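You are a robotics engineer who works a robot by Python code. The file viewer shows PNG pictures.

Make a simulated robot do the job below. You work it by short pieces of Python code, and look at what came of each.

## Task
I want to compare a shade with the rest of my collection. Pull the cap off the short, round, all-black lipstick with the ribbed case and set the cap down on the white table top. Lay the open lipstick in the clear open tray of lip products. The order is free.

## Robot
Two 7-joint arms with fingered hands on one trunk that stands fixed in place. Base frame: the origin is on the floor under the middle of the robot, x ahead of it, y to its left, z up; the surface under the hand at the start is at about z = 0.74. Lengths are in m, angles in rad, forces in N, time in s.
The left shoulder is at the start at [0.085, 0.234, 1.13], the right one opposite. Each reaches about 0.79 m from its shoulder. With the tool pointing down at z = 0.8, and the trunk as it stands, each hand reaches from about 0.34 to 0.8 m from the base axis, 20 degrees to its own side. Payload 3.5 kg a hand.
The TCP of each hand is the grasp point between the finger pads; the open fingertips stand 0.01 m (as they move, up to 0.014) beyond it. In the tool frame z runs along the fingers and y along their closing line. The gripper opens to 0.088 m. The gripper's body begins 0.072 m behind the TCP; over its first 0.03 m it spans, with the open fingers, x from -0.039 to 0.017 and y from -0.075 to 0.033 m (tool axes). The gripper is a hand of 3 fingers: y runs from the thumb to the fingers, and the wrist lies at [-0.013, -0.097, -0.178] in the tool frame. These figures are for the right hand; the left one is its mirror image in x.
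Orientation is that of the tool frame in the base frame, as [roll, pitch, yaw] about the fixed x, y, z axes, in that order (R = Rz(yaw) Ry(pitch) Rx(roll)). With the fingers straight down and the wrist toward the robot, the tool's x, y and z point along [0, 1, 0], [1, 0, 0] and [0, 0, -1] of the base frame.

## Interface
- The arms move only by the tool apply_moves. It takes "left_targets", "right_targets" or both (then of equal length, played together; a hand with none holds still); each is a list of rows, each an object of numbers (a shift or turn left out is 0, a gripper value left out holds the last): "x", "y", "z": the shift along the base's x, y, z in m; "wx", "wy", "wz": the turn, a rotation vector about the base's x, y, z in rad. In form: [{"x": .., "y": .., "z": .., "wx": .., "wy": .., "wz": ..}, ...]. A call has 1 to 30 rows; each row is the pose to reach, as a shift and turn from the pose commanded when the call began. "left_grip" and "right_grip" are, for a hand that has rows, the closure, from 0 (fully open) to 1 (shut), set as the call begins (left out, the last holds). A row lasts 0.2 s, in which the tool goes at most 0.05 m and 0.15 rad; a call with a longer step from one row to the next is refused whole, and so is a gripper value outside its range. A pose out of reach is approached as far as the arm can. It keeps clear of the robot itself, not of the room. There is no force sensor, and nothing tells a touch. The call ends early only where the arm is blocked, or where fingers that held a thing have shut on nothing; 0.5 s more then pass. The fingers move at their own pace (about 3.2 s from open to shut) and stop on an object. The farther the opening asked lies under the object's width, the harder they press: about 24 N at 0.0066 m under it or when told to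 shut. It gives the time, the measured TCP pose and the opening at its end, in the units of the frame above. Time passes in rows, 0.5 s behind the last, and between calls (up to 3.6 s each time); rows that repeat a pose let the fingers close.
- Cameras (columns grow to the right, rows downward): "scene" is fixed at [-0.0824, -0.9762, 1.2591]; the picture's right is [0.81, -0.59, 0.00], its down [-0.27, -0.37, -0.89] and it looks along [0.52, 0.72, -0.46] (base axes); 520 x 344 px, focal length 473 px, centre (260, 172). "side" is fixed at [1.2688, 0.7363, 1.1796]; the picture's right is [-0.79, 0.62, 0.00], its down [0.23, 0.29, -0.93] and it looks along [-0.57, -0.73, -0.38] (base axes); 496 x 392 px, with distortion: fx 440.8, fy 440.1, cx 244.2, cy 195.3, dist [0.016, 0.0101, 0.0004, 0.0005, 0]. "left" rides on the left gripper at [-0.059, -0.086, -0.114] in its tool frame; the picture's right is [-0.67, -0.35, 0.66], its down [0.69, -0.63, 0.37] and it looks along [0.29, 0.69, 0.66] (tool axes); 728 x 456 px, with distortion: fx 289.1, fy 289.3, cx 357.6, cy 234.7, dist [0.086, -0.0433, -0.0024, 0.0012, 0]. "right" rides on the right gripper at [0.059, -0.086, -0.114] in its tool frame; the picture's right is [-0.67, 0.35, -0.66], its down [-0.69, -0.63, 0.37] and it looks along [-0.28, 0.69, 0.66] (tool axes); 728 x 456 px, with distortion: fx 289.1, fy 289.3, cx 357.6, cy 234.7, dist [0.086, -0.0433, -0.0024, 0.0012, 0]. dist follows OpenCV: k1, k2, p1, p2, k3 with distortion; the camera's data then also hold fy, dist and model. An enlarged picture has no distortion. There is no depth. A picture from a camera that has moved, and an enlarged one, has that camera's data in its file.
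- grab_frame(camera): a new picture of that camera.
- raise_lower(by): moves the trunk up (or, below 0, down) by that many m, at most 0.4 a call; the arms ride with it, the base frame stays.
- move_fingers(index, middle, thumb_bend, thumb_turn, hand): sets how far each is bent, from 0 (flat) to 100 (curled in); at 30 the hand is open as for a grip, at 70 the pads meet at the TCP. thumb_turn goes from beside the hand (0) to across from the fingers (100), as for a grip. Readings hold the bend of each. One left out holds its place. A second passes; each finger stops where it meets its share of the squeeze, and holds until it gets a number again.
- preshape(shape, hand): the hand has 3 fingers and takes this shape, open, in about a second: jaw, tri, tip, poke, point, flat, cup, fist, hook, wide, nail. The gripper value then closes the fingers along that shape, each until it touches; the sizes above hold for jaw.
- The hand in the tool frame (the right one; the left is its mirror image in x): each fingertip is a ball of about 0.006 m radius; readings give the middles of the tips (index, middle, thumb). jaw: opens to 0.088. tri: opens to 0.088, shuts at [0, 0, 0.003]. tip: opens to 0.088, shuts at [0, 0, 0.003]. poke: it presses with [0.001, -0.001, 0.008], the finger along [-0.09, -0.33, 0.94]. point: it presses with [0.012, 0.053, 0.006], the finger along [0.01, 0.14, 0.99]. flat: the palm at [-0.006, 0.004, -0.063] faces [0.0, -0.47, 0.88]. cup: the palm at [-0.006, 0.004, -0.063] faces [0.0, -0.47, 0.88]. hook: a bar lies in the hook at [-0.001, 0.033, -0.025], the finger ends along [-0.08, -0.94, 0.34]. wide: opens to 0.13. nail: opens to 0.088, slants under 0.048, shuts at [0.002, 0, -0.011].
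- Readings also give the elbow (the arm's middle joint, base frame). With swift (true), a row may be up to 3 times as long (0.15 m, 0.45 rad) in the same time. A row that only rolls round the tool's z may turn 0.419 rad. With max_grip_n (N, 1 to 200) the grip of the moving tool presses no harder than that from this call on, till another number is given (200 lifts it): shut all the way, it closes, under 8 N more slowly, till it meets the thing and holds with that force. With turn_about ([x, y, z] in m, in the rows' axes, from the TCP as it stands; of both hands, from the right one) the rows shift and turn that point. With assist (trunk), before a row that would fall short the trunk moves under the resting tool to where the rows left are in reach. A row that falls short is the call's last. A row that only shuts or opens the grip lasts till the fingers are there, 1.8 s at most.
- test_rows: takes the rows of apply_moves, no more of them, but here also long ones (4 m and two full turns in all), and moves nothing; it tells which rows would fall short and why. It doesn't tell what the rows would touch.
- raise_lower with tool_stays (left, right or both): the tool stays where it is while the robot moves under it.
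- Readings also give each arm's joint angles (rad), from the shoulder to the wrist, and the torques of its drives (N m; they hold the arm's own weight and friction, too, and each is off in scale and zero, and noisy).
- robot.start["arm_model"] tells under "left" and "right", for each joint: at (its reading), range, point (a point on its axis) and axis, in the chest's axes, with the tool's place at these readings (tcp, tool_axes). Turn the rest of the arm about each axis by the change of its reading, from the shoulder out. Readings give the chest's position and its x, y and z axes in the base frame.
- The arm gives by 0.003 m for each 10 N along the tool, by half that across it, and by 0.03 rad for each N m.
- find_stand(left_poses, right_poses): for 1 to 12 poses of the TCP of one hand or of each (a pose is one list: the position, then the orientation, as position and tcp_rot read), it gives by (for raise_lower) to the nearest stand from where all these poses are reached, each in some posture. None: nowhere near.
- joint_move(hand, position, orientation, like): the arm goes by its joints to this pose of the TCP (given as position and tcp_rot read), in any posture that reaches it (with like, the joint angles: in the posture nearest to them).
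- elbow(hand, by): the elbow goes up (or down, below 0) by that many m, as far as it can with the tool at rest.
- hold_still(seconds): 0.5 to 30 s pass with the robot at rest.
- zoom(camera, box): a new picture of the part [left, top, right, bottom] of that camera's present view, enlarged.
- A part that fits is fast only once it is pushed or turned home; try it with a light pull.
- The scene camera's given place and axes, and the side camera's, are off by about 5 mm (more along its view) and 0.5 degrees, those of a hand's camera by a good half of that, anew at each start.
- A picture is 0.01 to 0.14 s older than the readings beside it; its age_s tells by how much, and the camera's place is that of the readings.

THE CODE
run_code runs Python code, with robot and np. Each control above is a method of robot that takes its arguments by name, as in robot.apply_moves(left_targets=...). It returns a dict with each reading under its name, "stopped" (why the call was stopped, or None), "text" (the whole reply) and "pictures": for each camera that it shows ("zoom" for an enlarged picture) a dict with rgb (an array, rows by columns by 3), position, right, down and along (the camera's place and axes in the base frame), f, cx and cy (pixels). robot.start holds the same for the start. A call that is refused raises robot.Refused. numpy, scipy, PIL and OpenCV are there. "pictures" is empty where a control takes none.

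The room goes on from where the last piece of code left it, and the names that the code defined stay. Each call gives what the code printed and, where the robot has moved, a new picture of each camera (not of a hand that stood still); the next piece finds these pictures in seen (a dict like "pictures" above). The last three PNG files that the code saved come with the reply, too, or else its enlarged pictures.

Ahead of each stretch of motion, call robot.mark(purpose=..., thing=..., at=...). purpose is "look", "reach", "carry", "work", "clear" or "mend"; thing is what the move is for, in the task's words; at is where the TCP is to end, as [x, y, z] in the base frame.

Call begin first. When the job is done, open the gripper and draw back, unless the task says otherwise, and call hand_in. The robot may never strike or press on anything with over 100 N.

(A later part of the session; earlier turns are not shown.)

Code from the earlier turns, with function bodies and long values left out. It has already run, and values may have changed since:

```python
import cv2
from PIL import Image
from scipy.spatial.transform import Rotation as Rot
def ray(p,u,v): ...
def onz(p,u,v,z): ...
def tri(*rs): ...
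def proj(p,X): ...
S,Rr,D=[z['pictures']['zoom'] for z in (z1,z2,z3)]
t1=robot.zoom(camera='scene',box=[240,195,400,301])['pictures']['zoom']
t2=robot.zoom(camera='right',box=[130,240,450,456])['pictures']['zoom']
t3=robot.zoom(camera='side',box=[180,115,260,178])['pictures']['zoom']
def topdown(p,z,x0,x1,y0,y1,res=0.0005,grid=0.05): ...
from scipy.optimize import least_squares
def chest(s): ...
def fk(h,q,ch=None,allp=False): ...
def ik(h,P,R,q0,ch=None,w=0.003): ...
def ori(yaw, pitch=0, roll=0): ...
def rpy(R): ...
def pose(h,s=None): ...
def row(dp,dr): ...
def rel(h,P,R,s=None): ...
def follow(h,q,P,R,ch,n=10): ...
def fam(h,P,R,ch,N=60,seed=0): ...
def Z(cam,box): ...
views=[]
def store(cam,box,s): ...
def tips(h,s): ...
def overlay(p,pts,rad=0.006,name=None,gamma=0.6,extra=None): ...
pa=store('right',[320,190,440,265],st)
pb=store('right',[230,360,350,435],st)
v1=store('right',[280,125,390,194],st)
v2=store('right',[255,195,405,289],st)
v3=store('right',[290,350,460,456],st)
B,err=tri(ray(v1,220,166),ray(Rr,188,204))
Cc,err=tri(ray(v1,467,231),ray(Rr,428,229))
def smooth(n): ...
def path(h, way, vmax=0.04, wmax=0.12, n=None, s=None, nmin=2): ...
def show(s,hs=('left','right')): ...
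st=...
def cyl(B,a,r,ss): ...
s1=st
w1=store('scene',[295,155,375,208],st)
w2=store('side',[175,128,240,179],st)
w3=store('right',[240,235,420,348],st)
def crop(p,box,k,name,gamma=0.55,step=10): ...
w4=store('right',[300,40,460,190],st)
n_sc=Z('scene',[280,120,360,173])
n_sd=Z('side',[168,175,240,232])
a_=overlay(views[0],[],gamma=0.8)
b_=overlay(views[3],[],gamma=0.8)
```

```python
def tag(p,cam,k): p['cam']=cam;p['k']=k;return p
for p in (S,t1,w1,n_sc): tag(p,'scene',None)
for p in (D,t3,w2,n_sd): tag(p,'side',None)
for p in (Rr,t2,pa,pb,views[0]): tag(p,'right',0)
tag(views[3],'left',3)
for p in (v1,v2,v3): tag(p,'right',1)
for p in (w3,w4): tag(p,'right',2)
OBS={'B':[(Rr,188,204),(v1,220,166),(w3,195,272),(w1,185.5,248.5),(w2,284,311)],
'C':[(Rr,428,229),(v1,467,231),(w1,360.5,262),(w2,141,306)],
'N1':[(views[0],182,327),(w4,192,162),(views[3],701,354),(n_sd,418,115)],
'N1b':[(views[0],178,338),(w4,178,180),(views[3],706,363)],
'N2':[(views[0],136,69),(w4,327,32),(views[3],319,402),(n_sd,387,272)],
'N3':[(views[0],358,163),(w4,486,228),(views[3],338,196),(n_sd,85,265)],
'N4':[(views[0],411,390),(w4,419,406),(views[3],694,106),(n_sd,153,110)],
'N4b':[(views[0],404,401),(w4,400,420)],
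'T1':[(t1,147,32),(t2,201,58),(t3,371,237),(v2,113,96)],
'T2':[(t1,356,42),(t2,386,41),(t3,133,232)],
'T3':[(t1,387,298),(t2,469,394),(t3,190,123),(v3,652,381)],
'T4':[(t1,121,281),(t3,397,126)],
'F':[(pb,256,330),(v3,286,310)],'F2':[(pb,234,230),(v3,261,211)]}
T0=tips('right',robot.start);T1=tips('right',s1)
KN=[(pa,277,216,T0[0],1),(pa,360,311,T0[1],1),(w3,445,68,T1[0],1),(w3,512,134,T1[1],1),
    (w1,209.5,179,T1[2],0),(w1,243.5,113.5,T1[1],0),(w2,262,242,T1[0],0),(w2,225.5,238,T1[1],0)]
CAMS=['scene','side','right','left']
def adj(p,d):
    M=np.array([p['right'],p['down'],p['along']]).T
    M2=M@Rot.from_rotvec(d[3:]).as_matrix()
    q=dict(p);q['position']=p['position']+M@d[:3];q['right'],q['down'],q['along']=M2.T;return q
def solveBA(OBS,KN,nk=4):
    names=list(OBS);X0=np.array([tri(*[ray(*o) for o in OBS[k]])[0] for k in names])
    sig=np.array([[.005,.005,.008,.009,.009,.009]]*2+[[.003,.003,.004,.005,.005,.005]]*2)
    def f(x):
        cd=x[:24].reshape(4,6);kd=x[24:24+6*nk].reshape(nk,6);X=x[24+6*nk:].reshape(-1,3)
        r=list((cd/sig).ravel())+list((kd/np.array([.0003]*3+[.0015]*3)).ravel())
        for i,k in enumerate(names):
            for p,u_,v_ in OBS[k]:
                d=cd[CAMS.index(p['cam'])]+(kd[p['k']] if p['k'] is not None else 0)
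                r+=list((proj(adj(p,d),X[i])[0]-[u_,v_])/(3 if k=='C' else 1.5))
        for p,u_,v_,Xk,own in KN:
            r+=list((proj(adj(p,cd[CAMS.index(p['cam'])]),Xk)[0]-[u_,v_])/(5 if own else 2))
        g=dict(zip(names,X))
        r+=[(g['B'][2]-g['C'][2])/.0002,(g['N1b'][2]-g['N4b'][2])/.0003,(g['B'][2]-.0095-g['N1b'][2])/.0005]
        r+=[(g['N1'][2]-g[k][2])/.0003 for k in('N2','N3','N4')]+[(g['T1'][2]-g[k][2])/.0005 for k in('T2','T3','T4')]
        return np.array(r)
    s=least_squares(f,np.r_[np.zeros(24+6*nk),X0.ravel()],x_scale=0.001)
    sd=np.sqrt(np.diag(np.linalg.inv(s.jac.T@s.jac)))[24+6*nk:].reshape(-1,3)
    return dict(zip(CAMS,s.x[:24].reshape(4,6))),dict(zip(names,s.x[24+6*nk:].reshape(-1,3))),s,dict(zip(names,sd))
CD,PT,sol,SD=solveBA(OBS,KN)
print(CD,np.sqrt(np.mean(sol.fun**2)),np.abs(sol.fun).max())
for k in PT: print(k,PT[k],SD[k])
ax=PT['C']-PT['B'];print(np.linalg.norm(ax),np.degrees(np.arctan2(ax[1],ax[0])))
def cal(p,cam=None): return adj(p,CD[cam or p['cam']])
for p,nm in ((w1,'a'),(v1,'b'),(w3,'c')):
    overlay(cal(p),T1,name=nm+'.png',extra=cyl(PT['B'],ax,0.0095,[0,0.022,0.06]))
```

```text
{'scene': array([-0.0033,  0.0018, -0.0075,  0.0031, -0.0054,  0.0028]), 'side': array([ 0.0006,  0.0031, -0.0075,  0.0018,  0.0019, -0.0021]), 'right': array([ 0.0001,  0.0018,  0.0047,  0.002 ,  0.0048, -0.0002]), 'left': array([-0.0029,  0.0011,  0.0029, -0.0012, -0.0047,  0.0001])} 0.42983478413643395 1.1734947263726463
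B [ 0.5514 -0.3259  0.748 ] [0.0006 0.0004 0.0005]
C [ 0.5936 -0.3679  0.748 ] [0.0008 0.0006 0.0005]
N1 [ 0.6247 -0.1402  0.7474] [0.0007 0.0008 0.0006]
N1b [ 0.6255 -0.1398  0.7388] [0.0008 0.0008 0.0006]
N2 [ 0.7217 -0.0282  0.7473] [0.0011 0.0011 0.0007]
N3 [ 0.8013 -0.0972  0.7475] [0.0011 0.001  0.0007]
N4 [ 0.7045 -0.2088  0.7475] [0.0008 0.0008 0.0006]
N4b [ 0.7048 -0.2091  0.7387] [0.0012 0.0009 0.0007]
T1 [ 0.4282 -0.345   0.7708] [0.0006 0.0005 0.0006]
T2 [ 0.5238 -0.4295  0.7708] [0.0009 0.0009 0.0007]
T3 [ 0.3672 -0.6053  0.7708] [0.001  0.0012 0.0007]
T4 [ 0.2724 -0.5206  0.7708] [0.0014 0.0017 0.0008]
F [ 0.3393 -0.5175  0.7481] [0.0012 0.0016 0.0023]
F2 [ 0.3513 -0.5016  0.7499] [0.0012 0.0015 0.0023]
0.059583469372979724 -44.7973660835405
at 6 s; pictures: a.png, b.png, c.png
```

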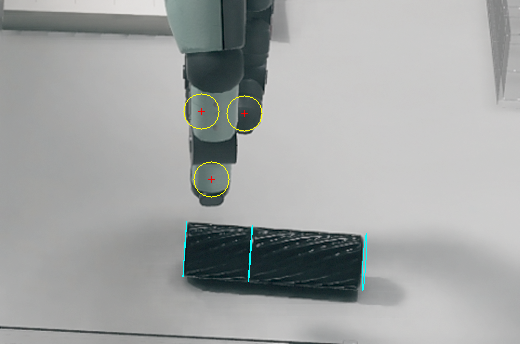

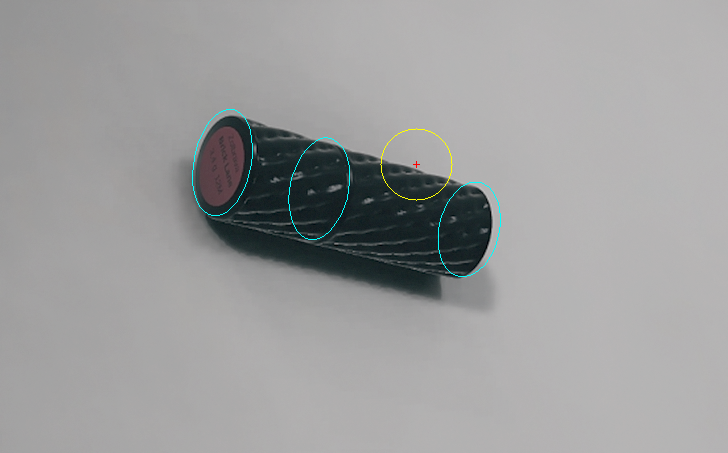

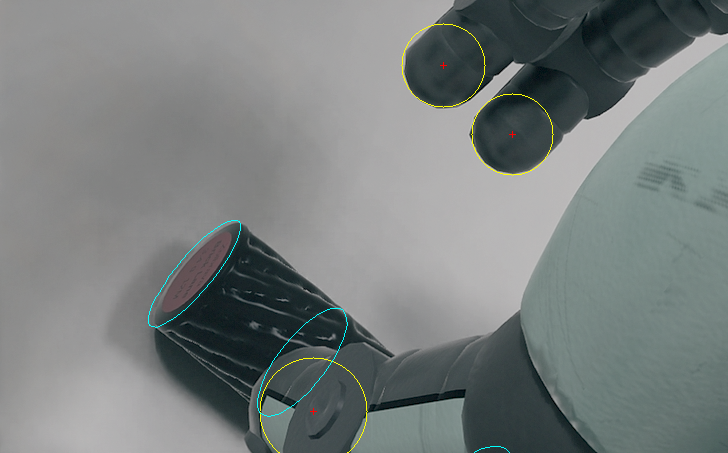

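```python
a0=ax/np.linalg.norm(ax)
G=PT['B']+a0*0.0082;G[2]=0.7505
robot.mark(purpose='reach',thing='base of the short black ribbed lipstick',at=G.tolist())
st=robot.apply_moves(right_targets=path('right',[(G,ori(45.2))],n=4))
show(st,['right']);print(G)
if st['stopped'] is None and np.linalg.norm(pose('right')[0]-G)<0.0016:
    st=robot.apply_moves(right_targets=[row([0,0,0],[0,0,0])],right_grip=1.0,max_grip_n=18)
    show(st,['right'])
w1=store('scene',[295,160,375,213],st);w2=store('side',[175,135,240,186],st);w3=store('right',[260,230,420,370],st)
for p,nm in ((w1,'a'),(w2,'b'),(w3,'c')):
    overlay(cal(p),tips('right',st),name=nm+'.png',extra=cyl(PT['B'],a0,0.0092,[0,0.022,0.059]))
```

```text
t 7.5 stopped None chest [0.1016, -0.0015, 0.9453]
  right position [0.5568, -0.3322, 0.7517]
  right tcp_rot [3.138, 0.004, 2.361]
  right grip_width 0.0389
  right bend [52.0, 52.0, 53.0, 100.0]
  right fingertips [[0.0049, 0.0263, 0.0039], [-0.0097, 0.0258, 0.0035], [-0.0004, -0.0267, 0.0021]]
  right joint angles [-0.597, 2.08, 0.77, 1.822, 2.414, -0.668, -0.421]
  right joint torques [5.93, 3.1, 4.15, -1.96, 0.14, 0.28, 0.04]
  right elbow [0.2381, -0.5017, 1.0378]
[ 0.5572 -0.3317  0.7505]
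t 9.3 stopped None chest [0.1017, -0.0016, 0.9453]
  right position [0.5567, -0.3319, 0.7517]
  right tcp_rot [3.138, 0.004, 2.361]
  right grip_width 0.0132
  right bend [66.0, 66.0, 60.0, 100.0]
  right fingertips [[0.0049, 0.01, 0.0029], [-0.0102, 0.0107, 0.003], [-0.0001, -0.0149, 0.0021]]
  right joint angles [-0.595, 2.08, 0.77, 1.824, 2.412, -0.668, -0.417]
  right joint torques [6.29, 2.51, 4.14, -1.9, 0.15, 0.28, 0.04]
  right elbow [0.2381, -0.5017, 1.0378]
at 9 s; pictures: scene, right, side, a.png, b.png, c.png
```

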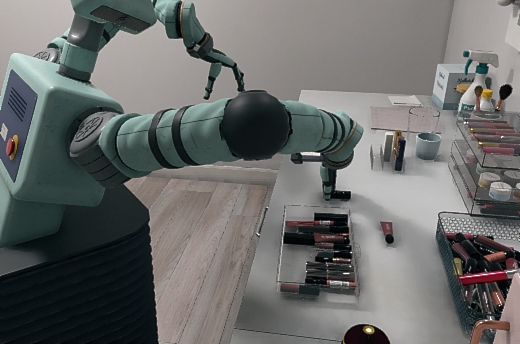

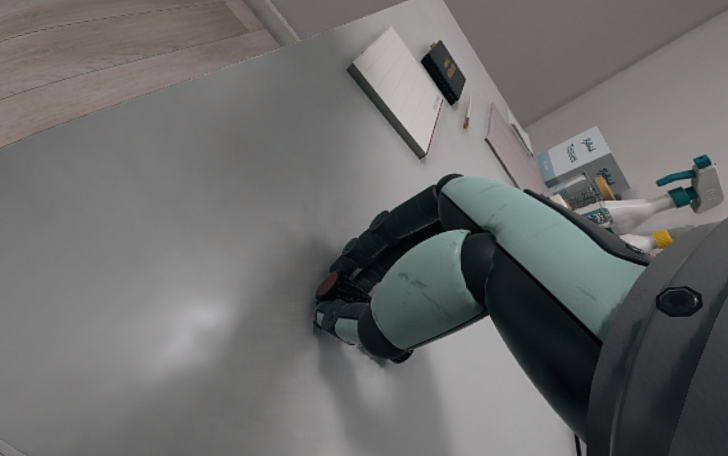

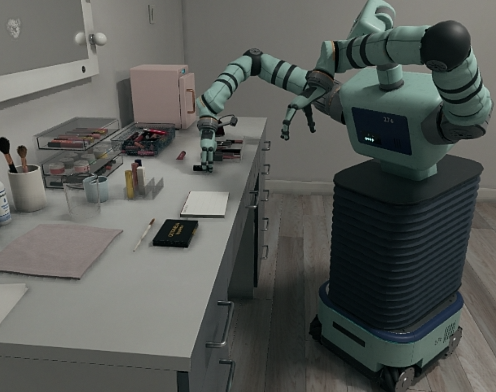

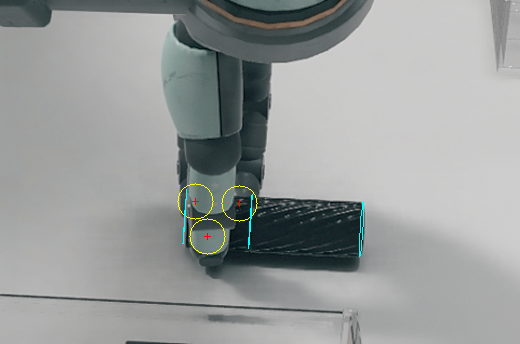

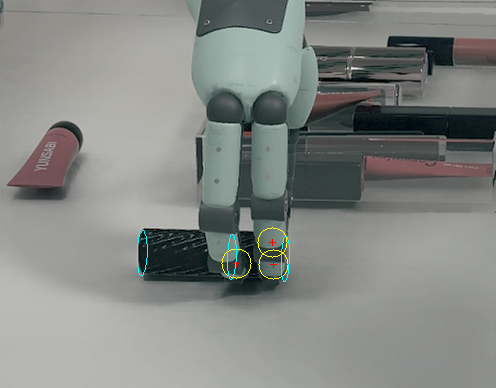

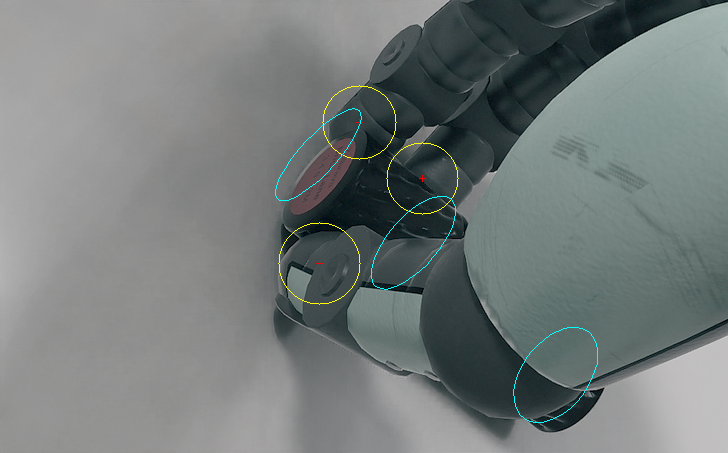

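```python
crop(w1,[160,150,380,300],4,'a.png');crop(w2,[120,190,320,310],4,'b.png')
w5=store('right',[300,250,390,340],st);crop(w5,[100,0,640,450],2,'c.png',gamma=0.5,step=20)
```

```text
at 9 s; pictures: a.png, b.png, c.png
```

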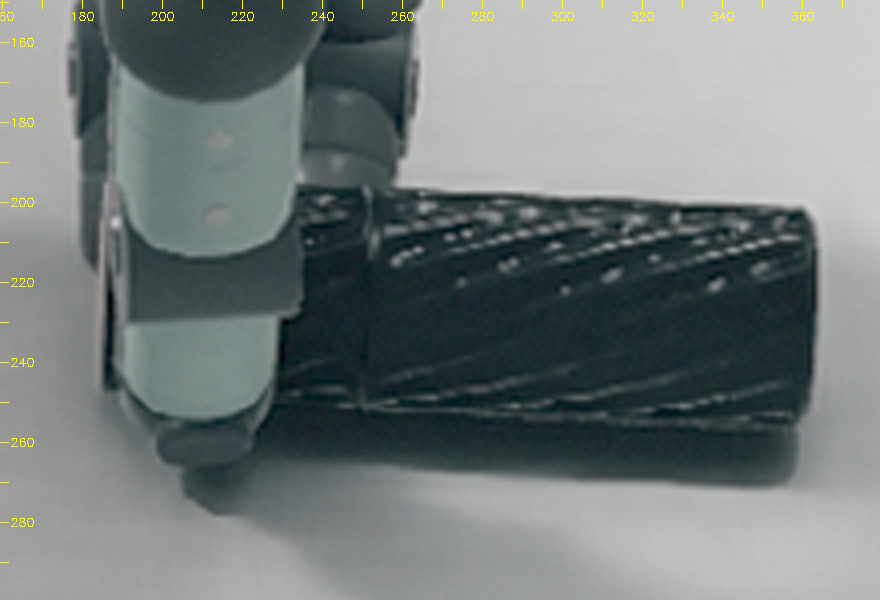

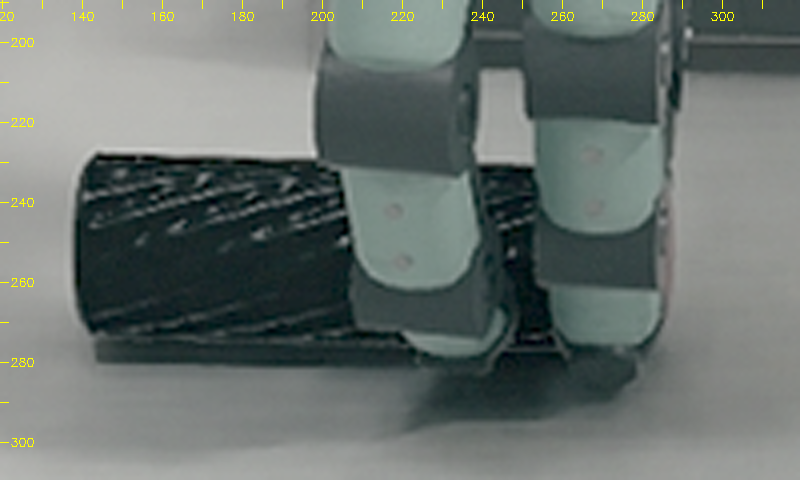

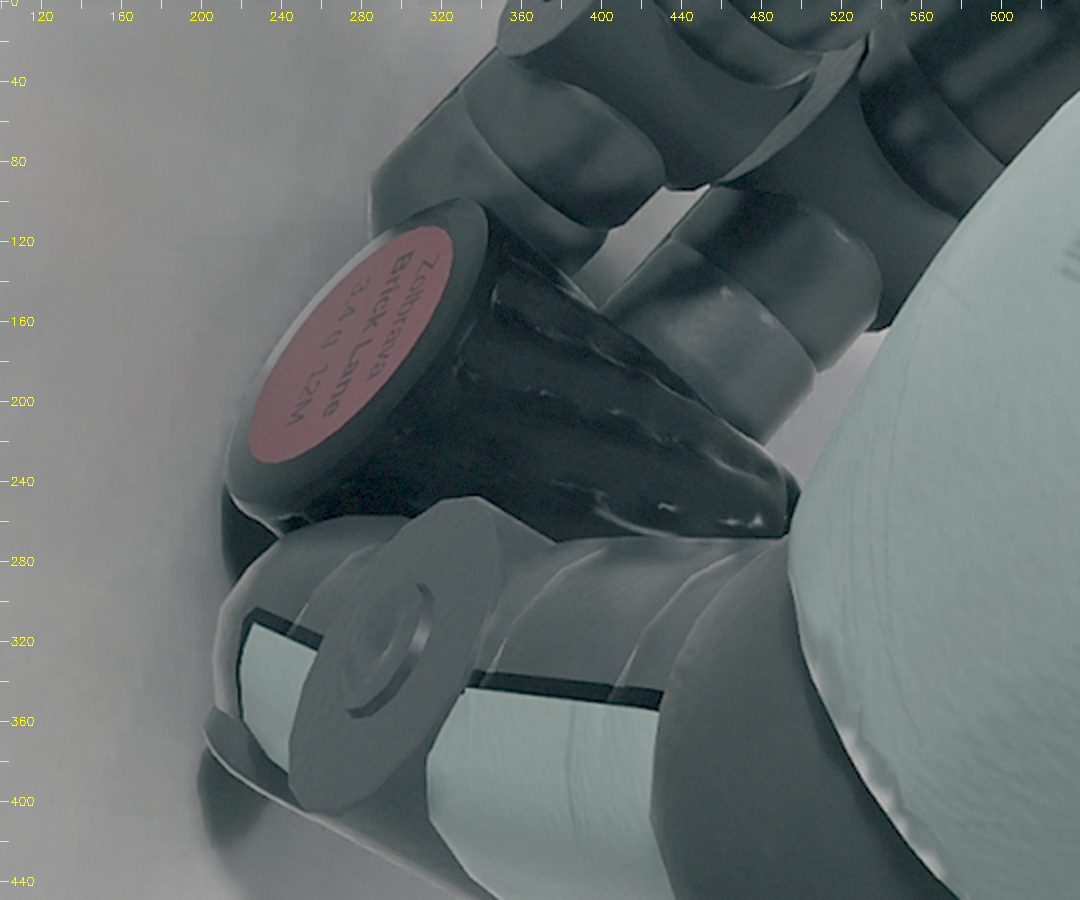

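```python
def leftori(a,yw):
    ax_=np.cross([0,0,1],a);s_=np.linalg.norm(ax_)
    return (Rot.from_rotvec(ax_/s_*np.arctan2(s_,a[2])).as_matrix() if s_>1e-6 else np.eye(3))@ori(yw)
ch=chest(st)
pR,RR=pose('right')
for H in ([0.58,-0.26,0.86],[0.56,-0.24,0.86],[0.60,-0.24,0.86]):
  H=np.array(H)
  for o in [(90,0,-80),(100,0,-70),(80,0,-70),(90,0,-60),(65,0,-75)]:
    R=ori(*o);a=-R[:,0];RL=leftori(a,-35)
    rr=path('right',[(pR+[0,0,0.09],RR),(H,R)],n=26,wmax=0.14)
    ll=path('left',[([0.53,-0.1,0.98],ori(-15)),(H+a*0.09,RL)],n=26)
    rr+= [rr[-1]]*2; ll+=[rel('left',H+a*0.045,RL),rel('left',H+a*0.10,RL)]
    t=robot.test_rows(right_targets=rr,left_targets=ll)['text'].split('\n')
    q,e=follow('left',np.array(st['left_joint angles']),H+a*0.09,RL,ch)
    q2,e2=follow('right',np.array(st['right_joint angles']),H,R,ch)
    print(H,o,[x[:260] for x in t if 'fingertips' not in x],'\n    ',q.round(2),round(e,4),q2.round(2),round(e2,4))
```

```text
[ 0.58 -0.26  0.86] (90, 0, -80) ["left hand would fall short: row 20, 21, 22, 23, 24, 25, 26, 27, 28 (row 20: the arm would meet the robot's body; short by 0.012 m and 0.035 rad; no clear posture reaches the last pose from here; it does with the tool turned by [-0.297, -0.436, 0.052] rad about"] 
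     [ 2.52 -0.14 -1.14  0.2   2.07 -1.56  0.81] 0.0119 [ 0.17  1.64  0.14  2.3   0.11 -0.16  0.05] 0.0002
[ 0.58 -0.26  0.86] (100, 0, -70) ["left hand would fall short: row 20, 21, 22, 23, 24, 25, 26, 27, 28 (row 20: the arm would meet the robot's body; short by 0.014 m and 0.035 rad; no clear posture reaches the last pose from here; it does with the tool turned by [-0.279, -0.419, 0.122] rad about"] 
     [ 2.47 -0.09 -1.14  0.2   2.2  -1.57  0.8 ] 0.0252 [ 0.22  1.68  0.19  2.15  2.43 -0.31 -2.04] 0.0003
[ 0.58 -0.26  0.86] (80, 0, -70) ["left hand would fall short: row 18, 19, 20, 21, 22, 23, 24, 25, 26, 27, 28 (row 18: the arm would meet the robot's body; short by 0.004 m and 0.017 rad; no clear posture reaches the last pose from here; with assist the robot looks for a place from which the ro"] 
     [ 2.5  -0.12 -1.24  0.2   2.25 -1.59  0.81] 0.0429 [-0.46  1.93  0.76  2.32  0.14 -0.42  0.53] 0.0001
[ 0.58 -0.26  0.86] (90, 0, -60) ["left hand would fall short: row 18, 19, 20, 21, 22, 23, 24, 25, 26, 27, 28 (row 18: the arm would meet the robot's body; short by 0.007 m and 0.017 rad; no clear posture reaches the last pose from here; with assist the robot looks for a place from which the ro"] 
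     [ 2.44 -0.07 -1.23  0.2   2.37 -1.6   0.82] 0.057 [-0.46  1.91  0.83  2.17  1.79 -0.2  -1.15] 0.0001
[ 0.58 -0.26  0.86] (65, 0, -75) ["left hand would fall short: row 18, 19, 20, 21, 22, 23, 24, 25, 26, 27, 28 (row 18: the arm would meet the robot's body; short by 0.005 m and 0.017 rad; no clear posture reaches the last pose from here; with assist the robot looks for a place from which the ro"] 
     [ 2.54 -0.16 -1.26  0.2   2.18 -1.59  0.82] 0.0366 [-0.59  2.1   0.84  2.41  0.23 -1.02  0.86] 0.0001
[ 0.56 -0.24  0.86] (90, 0, -80) ["left hand would fall short: row 22, 23, 24, 25, 26, 27, 28 (row 22: the arm would meet the robot's body; short by 0.012 m and 0.035 rad; no clear posture reaches the last pose from here; it does with the tool turned by [-0.14, -0.209, 0.035] rad about the base"] 
     [ 2.45  0.02 -1.13  0.57  2.04 -1.65  1.04] 0.0001 [ 0.14  1.67  0.16  2.39 -0.03 -0.27  0.25] 0.0002
[ 0.56 -0.24  0.86] (100, 0, -70) ["left hand would fall short: row 21, 22, 23, 24, 25, 26, 27, 28 (row 21: the arm would meet the robot's body; short by 0.005 m and 0.017 rad; no clear posture reaches the last pose from here; it does with the tool turned by [-0.279, -0.419, 0.122] rad about the"] 
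     [ 2.48 -0.08 -1.08  0.21  2.2  -1.68  0.84] 0.0061 [ 0.14  1.68  0.26  2.25  2.14 -0.25 -1.77] 0.0003
[ 0.56 -0.24  0.86] (80, 0, -70) ["left hand would fall short: row 19, 20, 21, 22, 23, 24, 25, 26, 27, 28 (row 19: the arm would meet the robot's body; short by 0.003 m and 0.017 rad; no clear posture reaches the last pose from here; it does with the tool turned by [-0.279, -0.436, 0.087] rad a"] 
     [ 2.51 -0.11 -1.18  0.2   2.25 -1.7   0.86] 0.0239 [-0.46  1.94  0.77  2.41  0.19 -0.54  0.55] 0.0001
[ 0.56 -0.24  0.86] (90, 0, -60) ["left hand would fall short: row 19, 20, 21, 22, 23, 24, 25, 26, 27, 28 (row 19: the arm would meet the robot's body; short by 0.007 m and 0.017 rad; no clear posture reaches the last pose from here; with assist the robot looks for a place from which the rows a"] 
     [ 2.45 -0.06 -1.18  0.2   2.38 -1.71  0.86] 0.0379 [-0.44  1.9   0.84  2.27  1.35 -0.24 -0.68] 0.0
[ 0.56 -0.24  0.86] (65, 0, -75) ["left hand would fall short: row 19, 20, 21, 22, 23, 24, 25, 26, 27, 28 (row 19: the arm would meet the robot's body; short by 0.003 m and 0.017 rad; no clear posture reaches the last pose from here; it does with the tool turned by [-0.297, -0.436, 0.035] rad a"] 
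     [ 2.54 -0.15 -1.19  0.2   2.17 -1.7   0.86] 0.0176 [-0.89  2.11  1.16  2.48  0.3  -1.15  0.82] 0.0009
[ 0.6  -0.24  0.86] (90, 0, -80) ["left hand would fall short: row 20, 21, 22, 23, 24, 25, 26, 27, 28 (row 20: the arm would meet the robot's body; short by 0.004 m and 0.017 rad; no clear posture reaches the last pose from here; it does with the tool turned by [-0.297, -0.436, 0.052] rad about"] 
     [ 2.5  -0.1  -1.14  0.2   2.07 -1.57  0.77] 0.0117 [-0.85  2.02  1.01  2.19 -0.85 -0.41  1.29] 0.0003
[ 0.6  -0.24  0.86] (100, 0, -70) ["left hand would fall short: row 20, 21, 22, 23, 24, 25, 26, 27, 28 (row 20: the arm would meet the robot's body; short by 0.01 m and 0.035 rad; no clear posture reaches the last pose from here; it does with the tool turned by [-0.279, -0.419, 0.122] rad about ", 'right hand would fall short: row 24, 25, 26, 27, 28 (row 24: joint 1, 5 at its end (1 is at the shoulder); short by 0.004 m and 0.07 rad; another posture of the arm reaches the last pose; with assist the robot looks for a place from which the rows are in reach'] 
     [ 2.45 -0.05 -1.14  0.2   2.2  -1.57  0.76] 0.0264 [-1.12  2.    1.43  2.07  2.83 -0.13 -2.44] 0.0142
[ 0.6  -0.24  0.86] (80, 0, -70) ["left hand would fall short: row 19, 20, 21, 22, 23, 24, 25, 26, 27, 28 (row 19: the arm would meet the robot's body; short by 0.015 m and 0.035 rad; no clear posture reaches the last pose from here; with assist the robot looks for a place from which the rows a"] 
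     [ 2.48 -0.08 -1.24  0.2   2.24 -1.59  0.77] 0.0434 [-0.7   2.05  0.99  2.25  0.09 -0.48  0.65] 0.0001
[ 0.6  -0.24  0.86] (90, 0, -60) ["left hand would fall short: row 18, 19, 20, 21, 22, 23, 24, 25, 26, 27, 28 (row 18: the arm would meet the robot's body; short by 0.004 m and 0.017 rad; no clear posture reaches the last pose from here; with assist the robot looks for a place from which the ro"] 
     [ 2.42 -0.03 -1.23  0.2   2.37 -1.61  0.78] 0.0588 [-0.49  2.04  0.84  2.11  1.54 -0.12 -0.88] 0.0001
[ 0.6  -0.24  0.86] (65, 0, -75) ["left hand would fall short: row 19, 20, 21, 22, 23, 24, 25, 26, 27, 28 (row 19: the arm would meet the robot's body; short by 0.015 m and 0.035 rad; no clear posture reaches the last pose from here; it does with the tool turned by [-0.297, -0.436, 0.035] rad a"] 
     [ 2.51 -0.12 -1.26  0.2   2.17 -1.59  0.77] 0.0361 [-0.65  2.22  0.92  2.34  0.27 -1.06  0.91] 0.0001
at 9 s; pictures: scene, side
```

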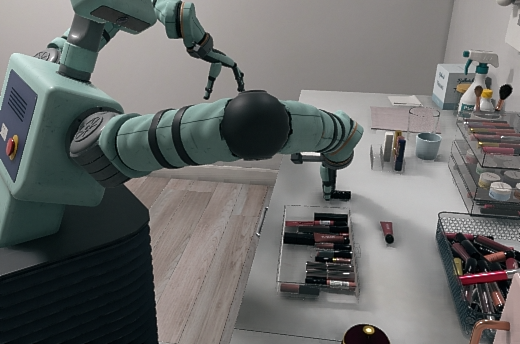

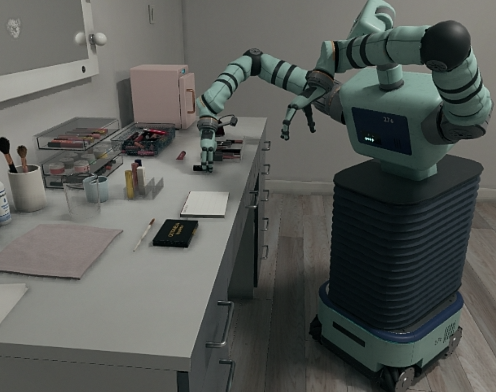

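```python
def short(t): return [x[:150] for x in t.split('\n') if 'fingertips' not in x]
for H in ([0.58,-0.19,0.82],[0.55,-0.21,0.82],[0.59,-0.16,0.83]):
  H=np.array(H)
  for o in [(90,0,-80),(110,0,-70),(100,-15,-70),(90,-25,-70),(110,-15,-55),(75,-15,-80)]:
    R=ori(*o);a=-R[:,0];RL=leftori(a,-35)
    rr=path('right',[(pR+[0,0,0.09],RR),(H,R)],n=26,wmax=0.14)
    ll=path('left',[([0.53,-0.07,0.94],ori(-15)),(H+a*0.085,RL)],n=26)
    rr+= [rr[-1]]*2; ll+=[rel('left',H+a*0.045,RL),rel('left',H+a*0.095,RL)]
    t=robot.test_rows(right_targets=rr,left_targets=ll)['text']
    q,e=follow('left',np.array(st['left_joint angles']),H+a*0.09,RL,ch)
    q2,e2=follow('right',np.array(st['right_joint angles']),H,R,ch)
    print(H,o,a.round(2),short(t),'\n    ',q.round(2),round(e,4),q2.round(2),round(e2,4))
```

```text
[ 0.58 -0.19  0.82] (90, 0, -80) [ 0.17 -0.    0.98] ['every row is in reach'] 
     [ 2.29  0.25 -1.17  0.95  1.96 -1.59  1.13] 0.0 [-1.07  2.17  1.12  2.27 -0.6  -0.68  1.11] 0.0002
[ 0.58 -0.19  0.82] (110, 0, -70) [0.32 0.12 0.94] ['right hand would fall short: row 21, 22, 23, 24, 25, 26, 27, 28 (row 21: joint 1, 5 at its end (1 is at the shoulder); short by 0.004 m and 0.052 rad;'] 
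     [ 2.23  0.27 -1.1   0.86  2.07 -1.57  1.04] 0.0 [-1.12  2.1   1.38  2.11  2.83 -0.12 -2.51] 0.0289
[ 0.58 -0.19  0.82] (100, -15, -70) [0.29 0.3  0.91] ['every row is in reach'] 
     [ 2.1   0.45 -1.07  1.19  1.94 -1.34  1.12] 0.0 [-0.97  2.13  1.21  2.21  0.32 -0.22 -0.06] 0.0001
[ 0.58 -0.19  0.82] (90, -25, -70) [0.34 0.4  0.85] ['every row is in reach'] 
     [ 2.02  0.5  -1.03  1.23  1.95 -1.26  1.08] 0.0 [-0.65  2.26  0.96  2.31  0.55 -0.63  0.07] 0.0001
[ 0.58 -0.19  0.82] (110, -15, -55) [0.47 0.4  0.79] ['every row is in reach'] 
     [ 2.02  0.42 -0.99  1.02  2.12 -1.37  0.98] 0.0 [-0.76  2.18  1.11  2.06  2.21 -0.37 -1.68] 0.0001
[ 0.58 -0.19  0.82] (75, -15, -80) [0.23 0.2  0.95] ['every row is in reach'] 
     [ 2.17  0.41 -1.12  1.16  1.92 -1.42  1.15] 0.0 [-0.77  2.36  0.95  2.38  0.23 -1.11  0.72] 0.0001
[ 0.55 -0.21  0.82] (90, 0, -80) [ 0.17 -0.    0.98] ['every row is in reach'] 
     [ 2.32  0.22 -1.18  1.01  1.96 -1.6   1.23] 0.0 [-0.82  2.07  0.82  2.38 -0.68 -0.7   1.18] 0.0002
[ 0.55 -0.21  0.82] (110, 0, -70) [0.32 0.12 0.94] ['every row is in reach'] 
     [ 2.24  0.26 -1.12  0.97  2.05 -1.55  1.15] 0.0 [-1.12  1.98  1.36  2.2   2.83 -0.15 -2.53] 0.0303
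[ 0.55 -0.21  0.82] (100, -15, -70) [0.29 0.3  0.91] ['every row is in reach'] 
     [ 2.12  0.44 -1.09  1.28  1.9  -1.33  1.24] 0.0 [-0.76  2.01  0.99  2.32  0.3  -0.2  -0.08] 0.0002
[ 0.55 -0.21  0.82] (90, -25, -70) [0.34 0.4  0.85] ['every row is in reach'] 
     [ 2.04  0.49 -1.06  1.33  1.89 -1.23  1.21] 0.0 [-0.58  2.13  0.88  2.42  0.56 -0.64 -0.  ] 0.0
[ 0.55 -0.21  0.82] (110, -15, -55) [0.47 0.4  0.79] ['every row is in reach'] 
     [ 2.02  0.42 -1.01  1.14  2.06 -1.32  1.09] 0.0 [-0.64  2.05  0.98  2.17  2.19 -0.39 -1.68] 0.0001
[ 0.55 -0.21  0.82] (75, -15, -80) [0.23 0.2  0.95] ['every row is in reach'] 
     [ 2.19  0.38 -1.13  1.23  1.89 -1.41  1.27] 0.0 [-0.93  2.21  1.08  2.48  0.19 -1.11  0.6 ] 0.0005
[ 0.59 -0.16  0.83] (90, 0, -80) [ 0.17 -0.    0.98] ['every row is in reach'] 
     [ 2.28  0.34 -1.17  1.02  1.99 -1.61  1.12] 0.0 [-1.08  2.26  1.2   2.26 -0.41 -0.72  0.99] 0.0002
[ 0.59 -0.16  0.83] (110, 0, -70) [0.32 0.12 0.94] ['right hand would fall short: row 22, 23, 24, 25, 26, 27, 28 (row 22: joint 1, 5 at its end (1 is at the shoulder); short by 0.005 m and 0.052 rad; ano'] 
     [ 2.21  0.35 -1.1   0.92  2.1  -1.59  1.03] 0.0 [-1.12  2.18  1.41  2.08  2.83 -0.08 -2.5 ] 0.0214
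[ 0.59 -0.16  0.83] (100, -15, -70) [0.29 0.3  0.91] ['every row is in reach'] 
     [ 2.09  0.53 -1.06  1.22  1.99 -1.37  1.09] 0.0 [-0.91  2.23  1.21  2.19  0.39 -0.3  -0.01] 0.0001
[ 0.59 -0.16  0.83] (90, -25, -70) [0.34 0.4  0.85] ['every row is in reach'] 
     [ 2.01  0.57 -1.01  1.25  2.01 -1.29  1.05] 0.0 [-0.63  2.37  0.99  2.27  0.61 -0.68  0.12] 0.0001
[ 0.59 -0.16  0.83] (110, -15, -55) [0.47 0.4  0.79] ['every row is in reach'] 
     [ 2.01  0.49 -0.98  1.04  2.18 -1.41  0.95] 0.0 [-0.73  2.27  1.12  2.03  2.1  -0.35 -1.51] 0.0
[ 0.59 -0.16  0.83] (75, -15, -80) [0.23 0.2  0.95] ['every row is in reach'] 
     [ 2.16  0.49 -1.1   1.2   1.96 -1.44  1.13] 0.0 [-0.74  2.48  0.98  2.34  0.34 -1.16  0.74] 0.0001
at 9 s; pictures: scene, side
```

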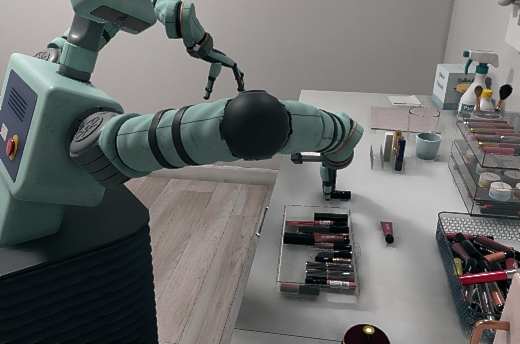

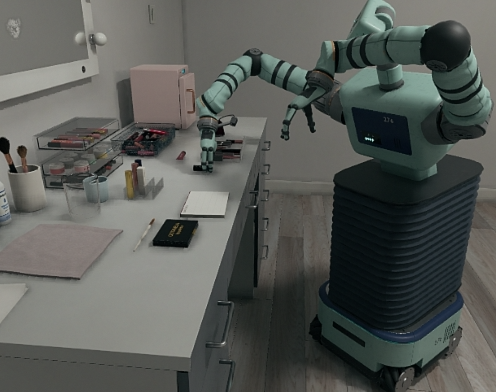

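```python
def handpts(h):
    m=1 if h=='right' else -1
    pts=[([0.059,-0.086,-0.114],0.03),([-0.013,-0.097,-0.178],0.055),([-0.011,-0.02,-0.09],0.045),([-0.012,-0.06,-0.13],0.045),([-0.008,0.03,-0.05],0.025),([0.005,-0.04,-0.05],0.02),([-0.016,0.035,-0.02],0.009),([0.005,0.035,-0.02],0.009),([0,0.02,0.003],0.008),([0,-0.025,0.003],0.008),([-0.01,0.02,0.003],0.008)]
    if h=='right': pts+=[([-0.043,0,0.004],0.0095),([-0.025,0,0.004],0.0095)]
    return np.array([[m*p[0],p[1],p[2]] for p,r in pts]),np.array([r for p,r in pts])
def at(h,r,s=None):
    p,R=pose(h,s);return p+[r['x'],r['y'],r['z']],Rot.from_rotvec([r['wx'],r['wy'],r['wz']]).as_matrix()@R
for H,o,yl in (([0.585,-0.205,0.825],(72,-22,-75),-35),([0.585,-0.205,0.825],(65,-28,-72),-35),([0.585,-0.205,0.825],(60,-30,-75),-35),([0.585,-0.205,0.825],(70,-28,-65),-35)):
    H=np.array(H);R=ori(*o);a=-R[:,0];RL=leftori(a,yl)
    rr=path('right',[(pR+[0,0,0.10],Rot.from_rotvec(0.3*Rot.from_matrix(R@RR.T).as_rotvec()).as_matrix()@RR),(H,R)],wmax=0.135)
    ll=path('left',[([0.55,-0.07,0.95],ori(-15)),(H+a*0.085,RL)],n=len(rr))
    q=np.array(st['right_joint angles']);q6=[];dmin=[];zmin=[]
    for r1,l1 in zip(rr,ll):
        P1,R1=at('right',r1);P2,R2=at('left',l1)
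        q,e=ik('right',P1,R1,q,ch);q6.append(q[5])
        A_,ra=handpts('right');B_,rb=handpts('left');A_=P1+A_@R1.T;B_=P2+B_@R2.T
        dmin.append((np.linalg.norm(A_[:,None]-B_[None],axis=2)-ra[:,None]-rb[None]).min());zmin.append((A_[:4,2]-ra[:4]).min())
    print(o,a,len(rr),Rot.from_matrix(R@RR.T).magnitude(),q.round(2),max(q6),min(dmin),min(zmin))
    print(short(robot.test_rows(right_targets=rr+[rr[-1]]*2,left_targets=ll+[rel('left',H+a*0.045,RL),rel('left',H+a*0.10,RL)])['text']))
```

```text
(72, -22, -75) [0.358  0.2642 0.8956] 18 1.4988990699488312 [-0.63  2.38  0.91  2.35  0.55 -1.08  0.53] -0.6564820082279336 0.02471135919987079 0.7985221061379155
['every row is in reach']
(65, -28, -72) [0.4688 0.2741 0.8397] 18 1.4453244294243643 [-0.51  2.53  0.88  2.31  0.88 -1.22  0.55] -0.6574904366073963 0.024663141598747676 0.7985395622165063
['every row is in reach']
(60, -30, -75) [0.4656 0.2888 0.8365] 18 1.4730739283710406 [-0.69  2.54  1.06  2.29  0.96 -1.43  0.55] -0.6575959784782271 0.024654743821365545 0.7985494213349916
['every row is in reach']
(70, -28, -65) [0.5427 0.2553 0.8002] 17 1.3761109350832166 [-0.48  2.48  0.89  2.28  0.98 -1.06  0.38] -0.6585585554494534 0.024537082746508947 0.7987512675044749
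['left hand would fall short: row 17, 19 (row 17: the arm is stretched; short by 0.006 m and 0.017 rad; no clear posture reaches the last pose from here']
at 9 s; pictures: scene, side
```

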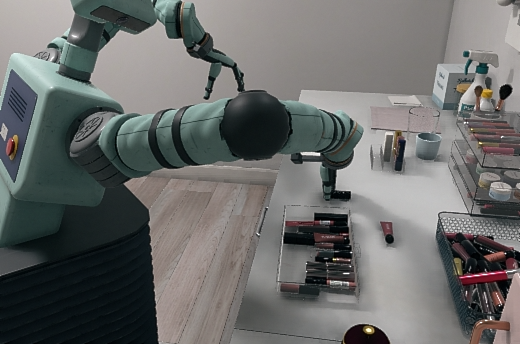

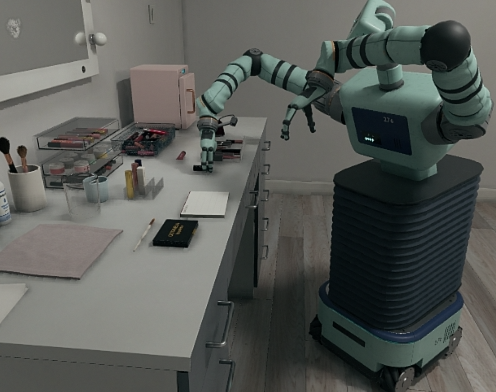

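```python
H=np.array([0.585,-0.205,0.825]);R=ori(72,-22,-75);a=-R[:,0];RL=leftori(a,-35)
rr=path('right',[(pR+[0,0,0.10],Rot.from_rotvec(0.3*Rot.from_matrix(R@RR.T).as_rotvec()).as_matrix()@RR),(H,R)],wmax=0.135)
PL=H+R@np.array([0,-0.002,0.004])+a*0.083-RL[:,0]*0.002
ll=path('left',[([0.55,-0.07,0.95],ori(-15)),(PL,RL)],n=len(rr))
robot.mark(purpose='carry',thing='lipstick, cap up, to the other hand',at=H.tolist())
st=robot.apply_moves(right_targets=rr,left_targets=ll,left_grip=0.55)
show(st)
def around(cam,X,w,s=None):
    s=s or st
    p=s['pictures'].get(cam) if s.get('pictures') else None
    if p is None: p=robot.grab_frame(camera=cam)['pictures'][cam]
    u_,v_=proj(cal(p,cam),X)[0];Hh,W=p['rgb'].shape[:2];h_=w*Hh/W
    l=min(max(u_-w/2,0),W-w);t=min(max(v_-h_/2,0),Hh-h_)
    return store(cam,[l,t,l+w,t+h_],s)
pR2,RR2=pose('right');Bp=pR2+RR2@np.array([0.008,-0.002,0.004]);ap=-RR2[:,0]
x1=around('scene',Bp+ap*0.045,90);x2=around('side',Bp+ap*0.045,80);x3=around('left',Bp+ap*0.05,220)
for p,nm in ((x1,'a'),(x2,'b'),(x3,'c')):
    overlay(cal(p),np.r_[tips('right',st),tips('left',st)],name=nm+'.png',extra=cyl(Bp,ap,0.0092,[0,0.022,0.059]))
```

```text
t 14.1 stopped None chest [0.1021, -0.0014, 0.9453]
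  left position [0.6178, -0.187, 0.9016]
  left tcp_rot [-2.978, 0.441, 1.004]
  left grip_width 0.0388
  left bend [52.0, 52.0, 51.0, 100.0]
  left fingertips [[-0.0055, 0.0247, 0.0029], [0.0086, 0.0245, 0.0043], [-0.0004, -0.0268, 0.0023]]
  left joint angles [2.154, 0.312, -1.042, 0.92, 2.039, -1.443, 1.035]
  left joint torques [16.43, 3.68, 5.98, 0.39, 0.08, 0.23, -0.06]
  left elbow [0.4495, 0.1576, 0.9961]
  right position [0.5852, -0.2032, 0.8243]
  right tcp_rot [-2.138, 1.108, -2.503]
  right grip_width 0.011
  right bend [68.0, 66.0, 61.0, 100.0]
  right fingertips [[0.0042, 0.0077, 0.0031], [-0.0096, 0.0099, 0.0026], [-0.0004, -0.0167, 0.0017]]
  right joint angles [-0.579, 2.388, 0.88, 2.365, 0.562, -1.08, 0.539]
  right joint torques [6.89, 0.54, 3.44, -1.45, -0.31, -0.14, 0.05]
  right elbow [0.3056, -0.441, 1.07]
at 14 s; pictures: scene, right, left, side, a.png, b.png, c.png
```

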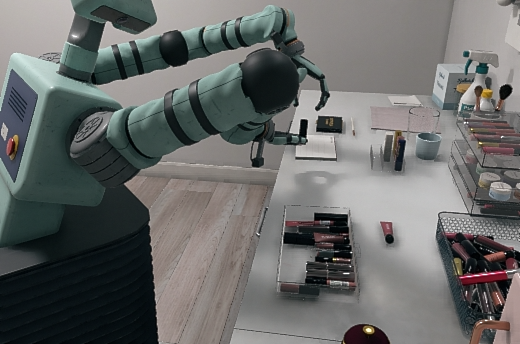

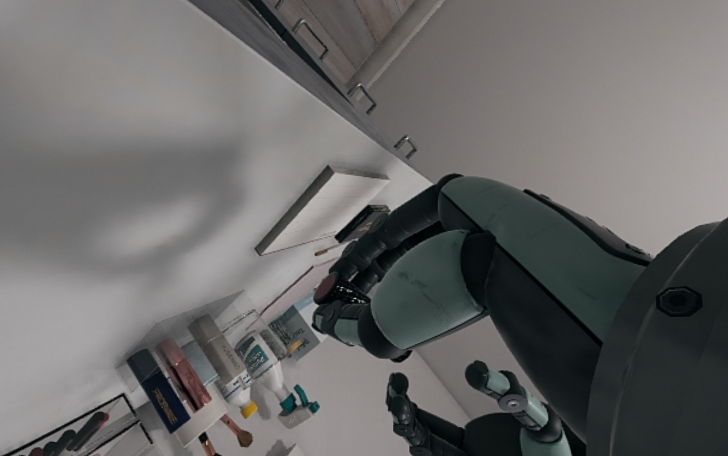

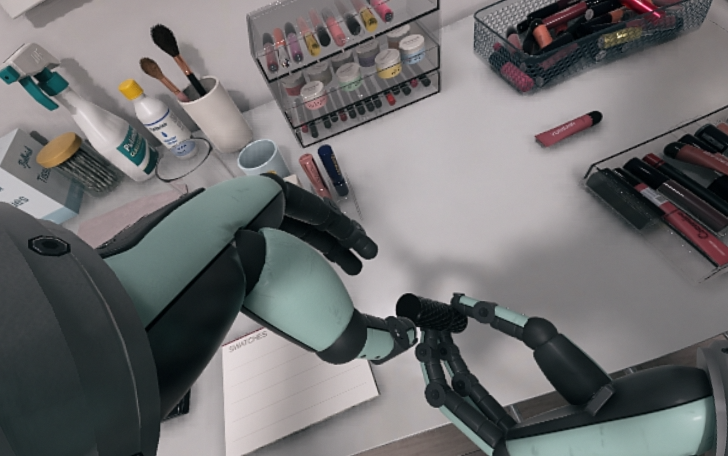

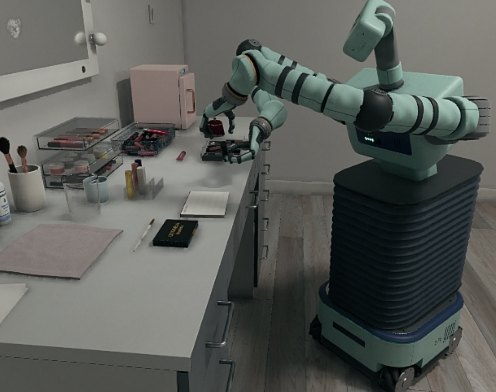

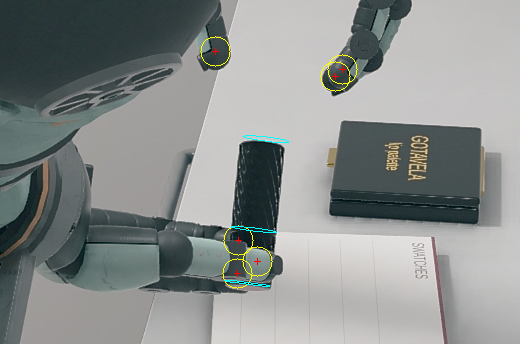

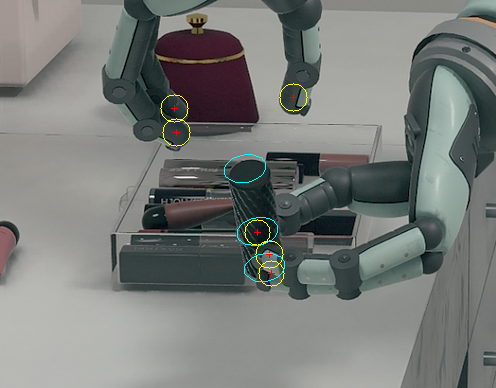

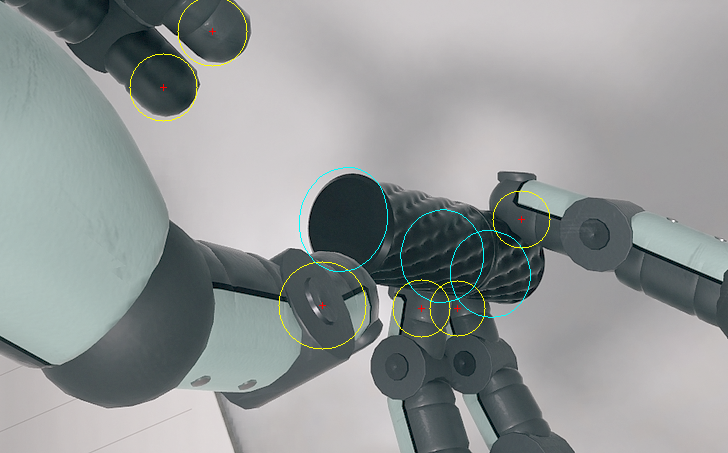

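```python
x4=store('right',[290,250,440,375],st)
def label_center(p):
    im=p['rgb'].astype(float);m=((im[...,0]>1.35*im[...,1]+3)&(im[...,0]>18)).astype('u1')
    m=cv2.morphologyEx(m,cv2.MORPH_CLOSE,np.ones((5,5)))
    n_,lab,stt,cen=cv2.connectedComponentsWithStats(m)
    return [(cen[i].round(1),stt[i,4]) for i in range(1,n_) if stt[i,4]>200]
print(label_center(x4))
crop(x1,[190,120,320,310],5,'a.png');crop(x2,[200,140,330,310],5,'b.png');crop(x4,[100,0,640,450],2,'c.png',gamma=0.5,step=20)
```

```text
[(array([200.6,  11.5]), np.int32(350)), (array([197.2, 166.4]), np.int32(302))]
at 14 s; pictures: a.png, b.png, c.png
```

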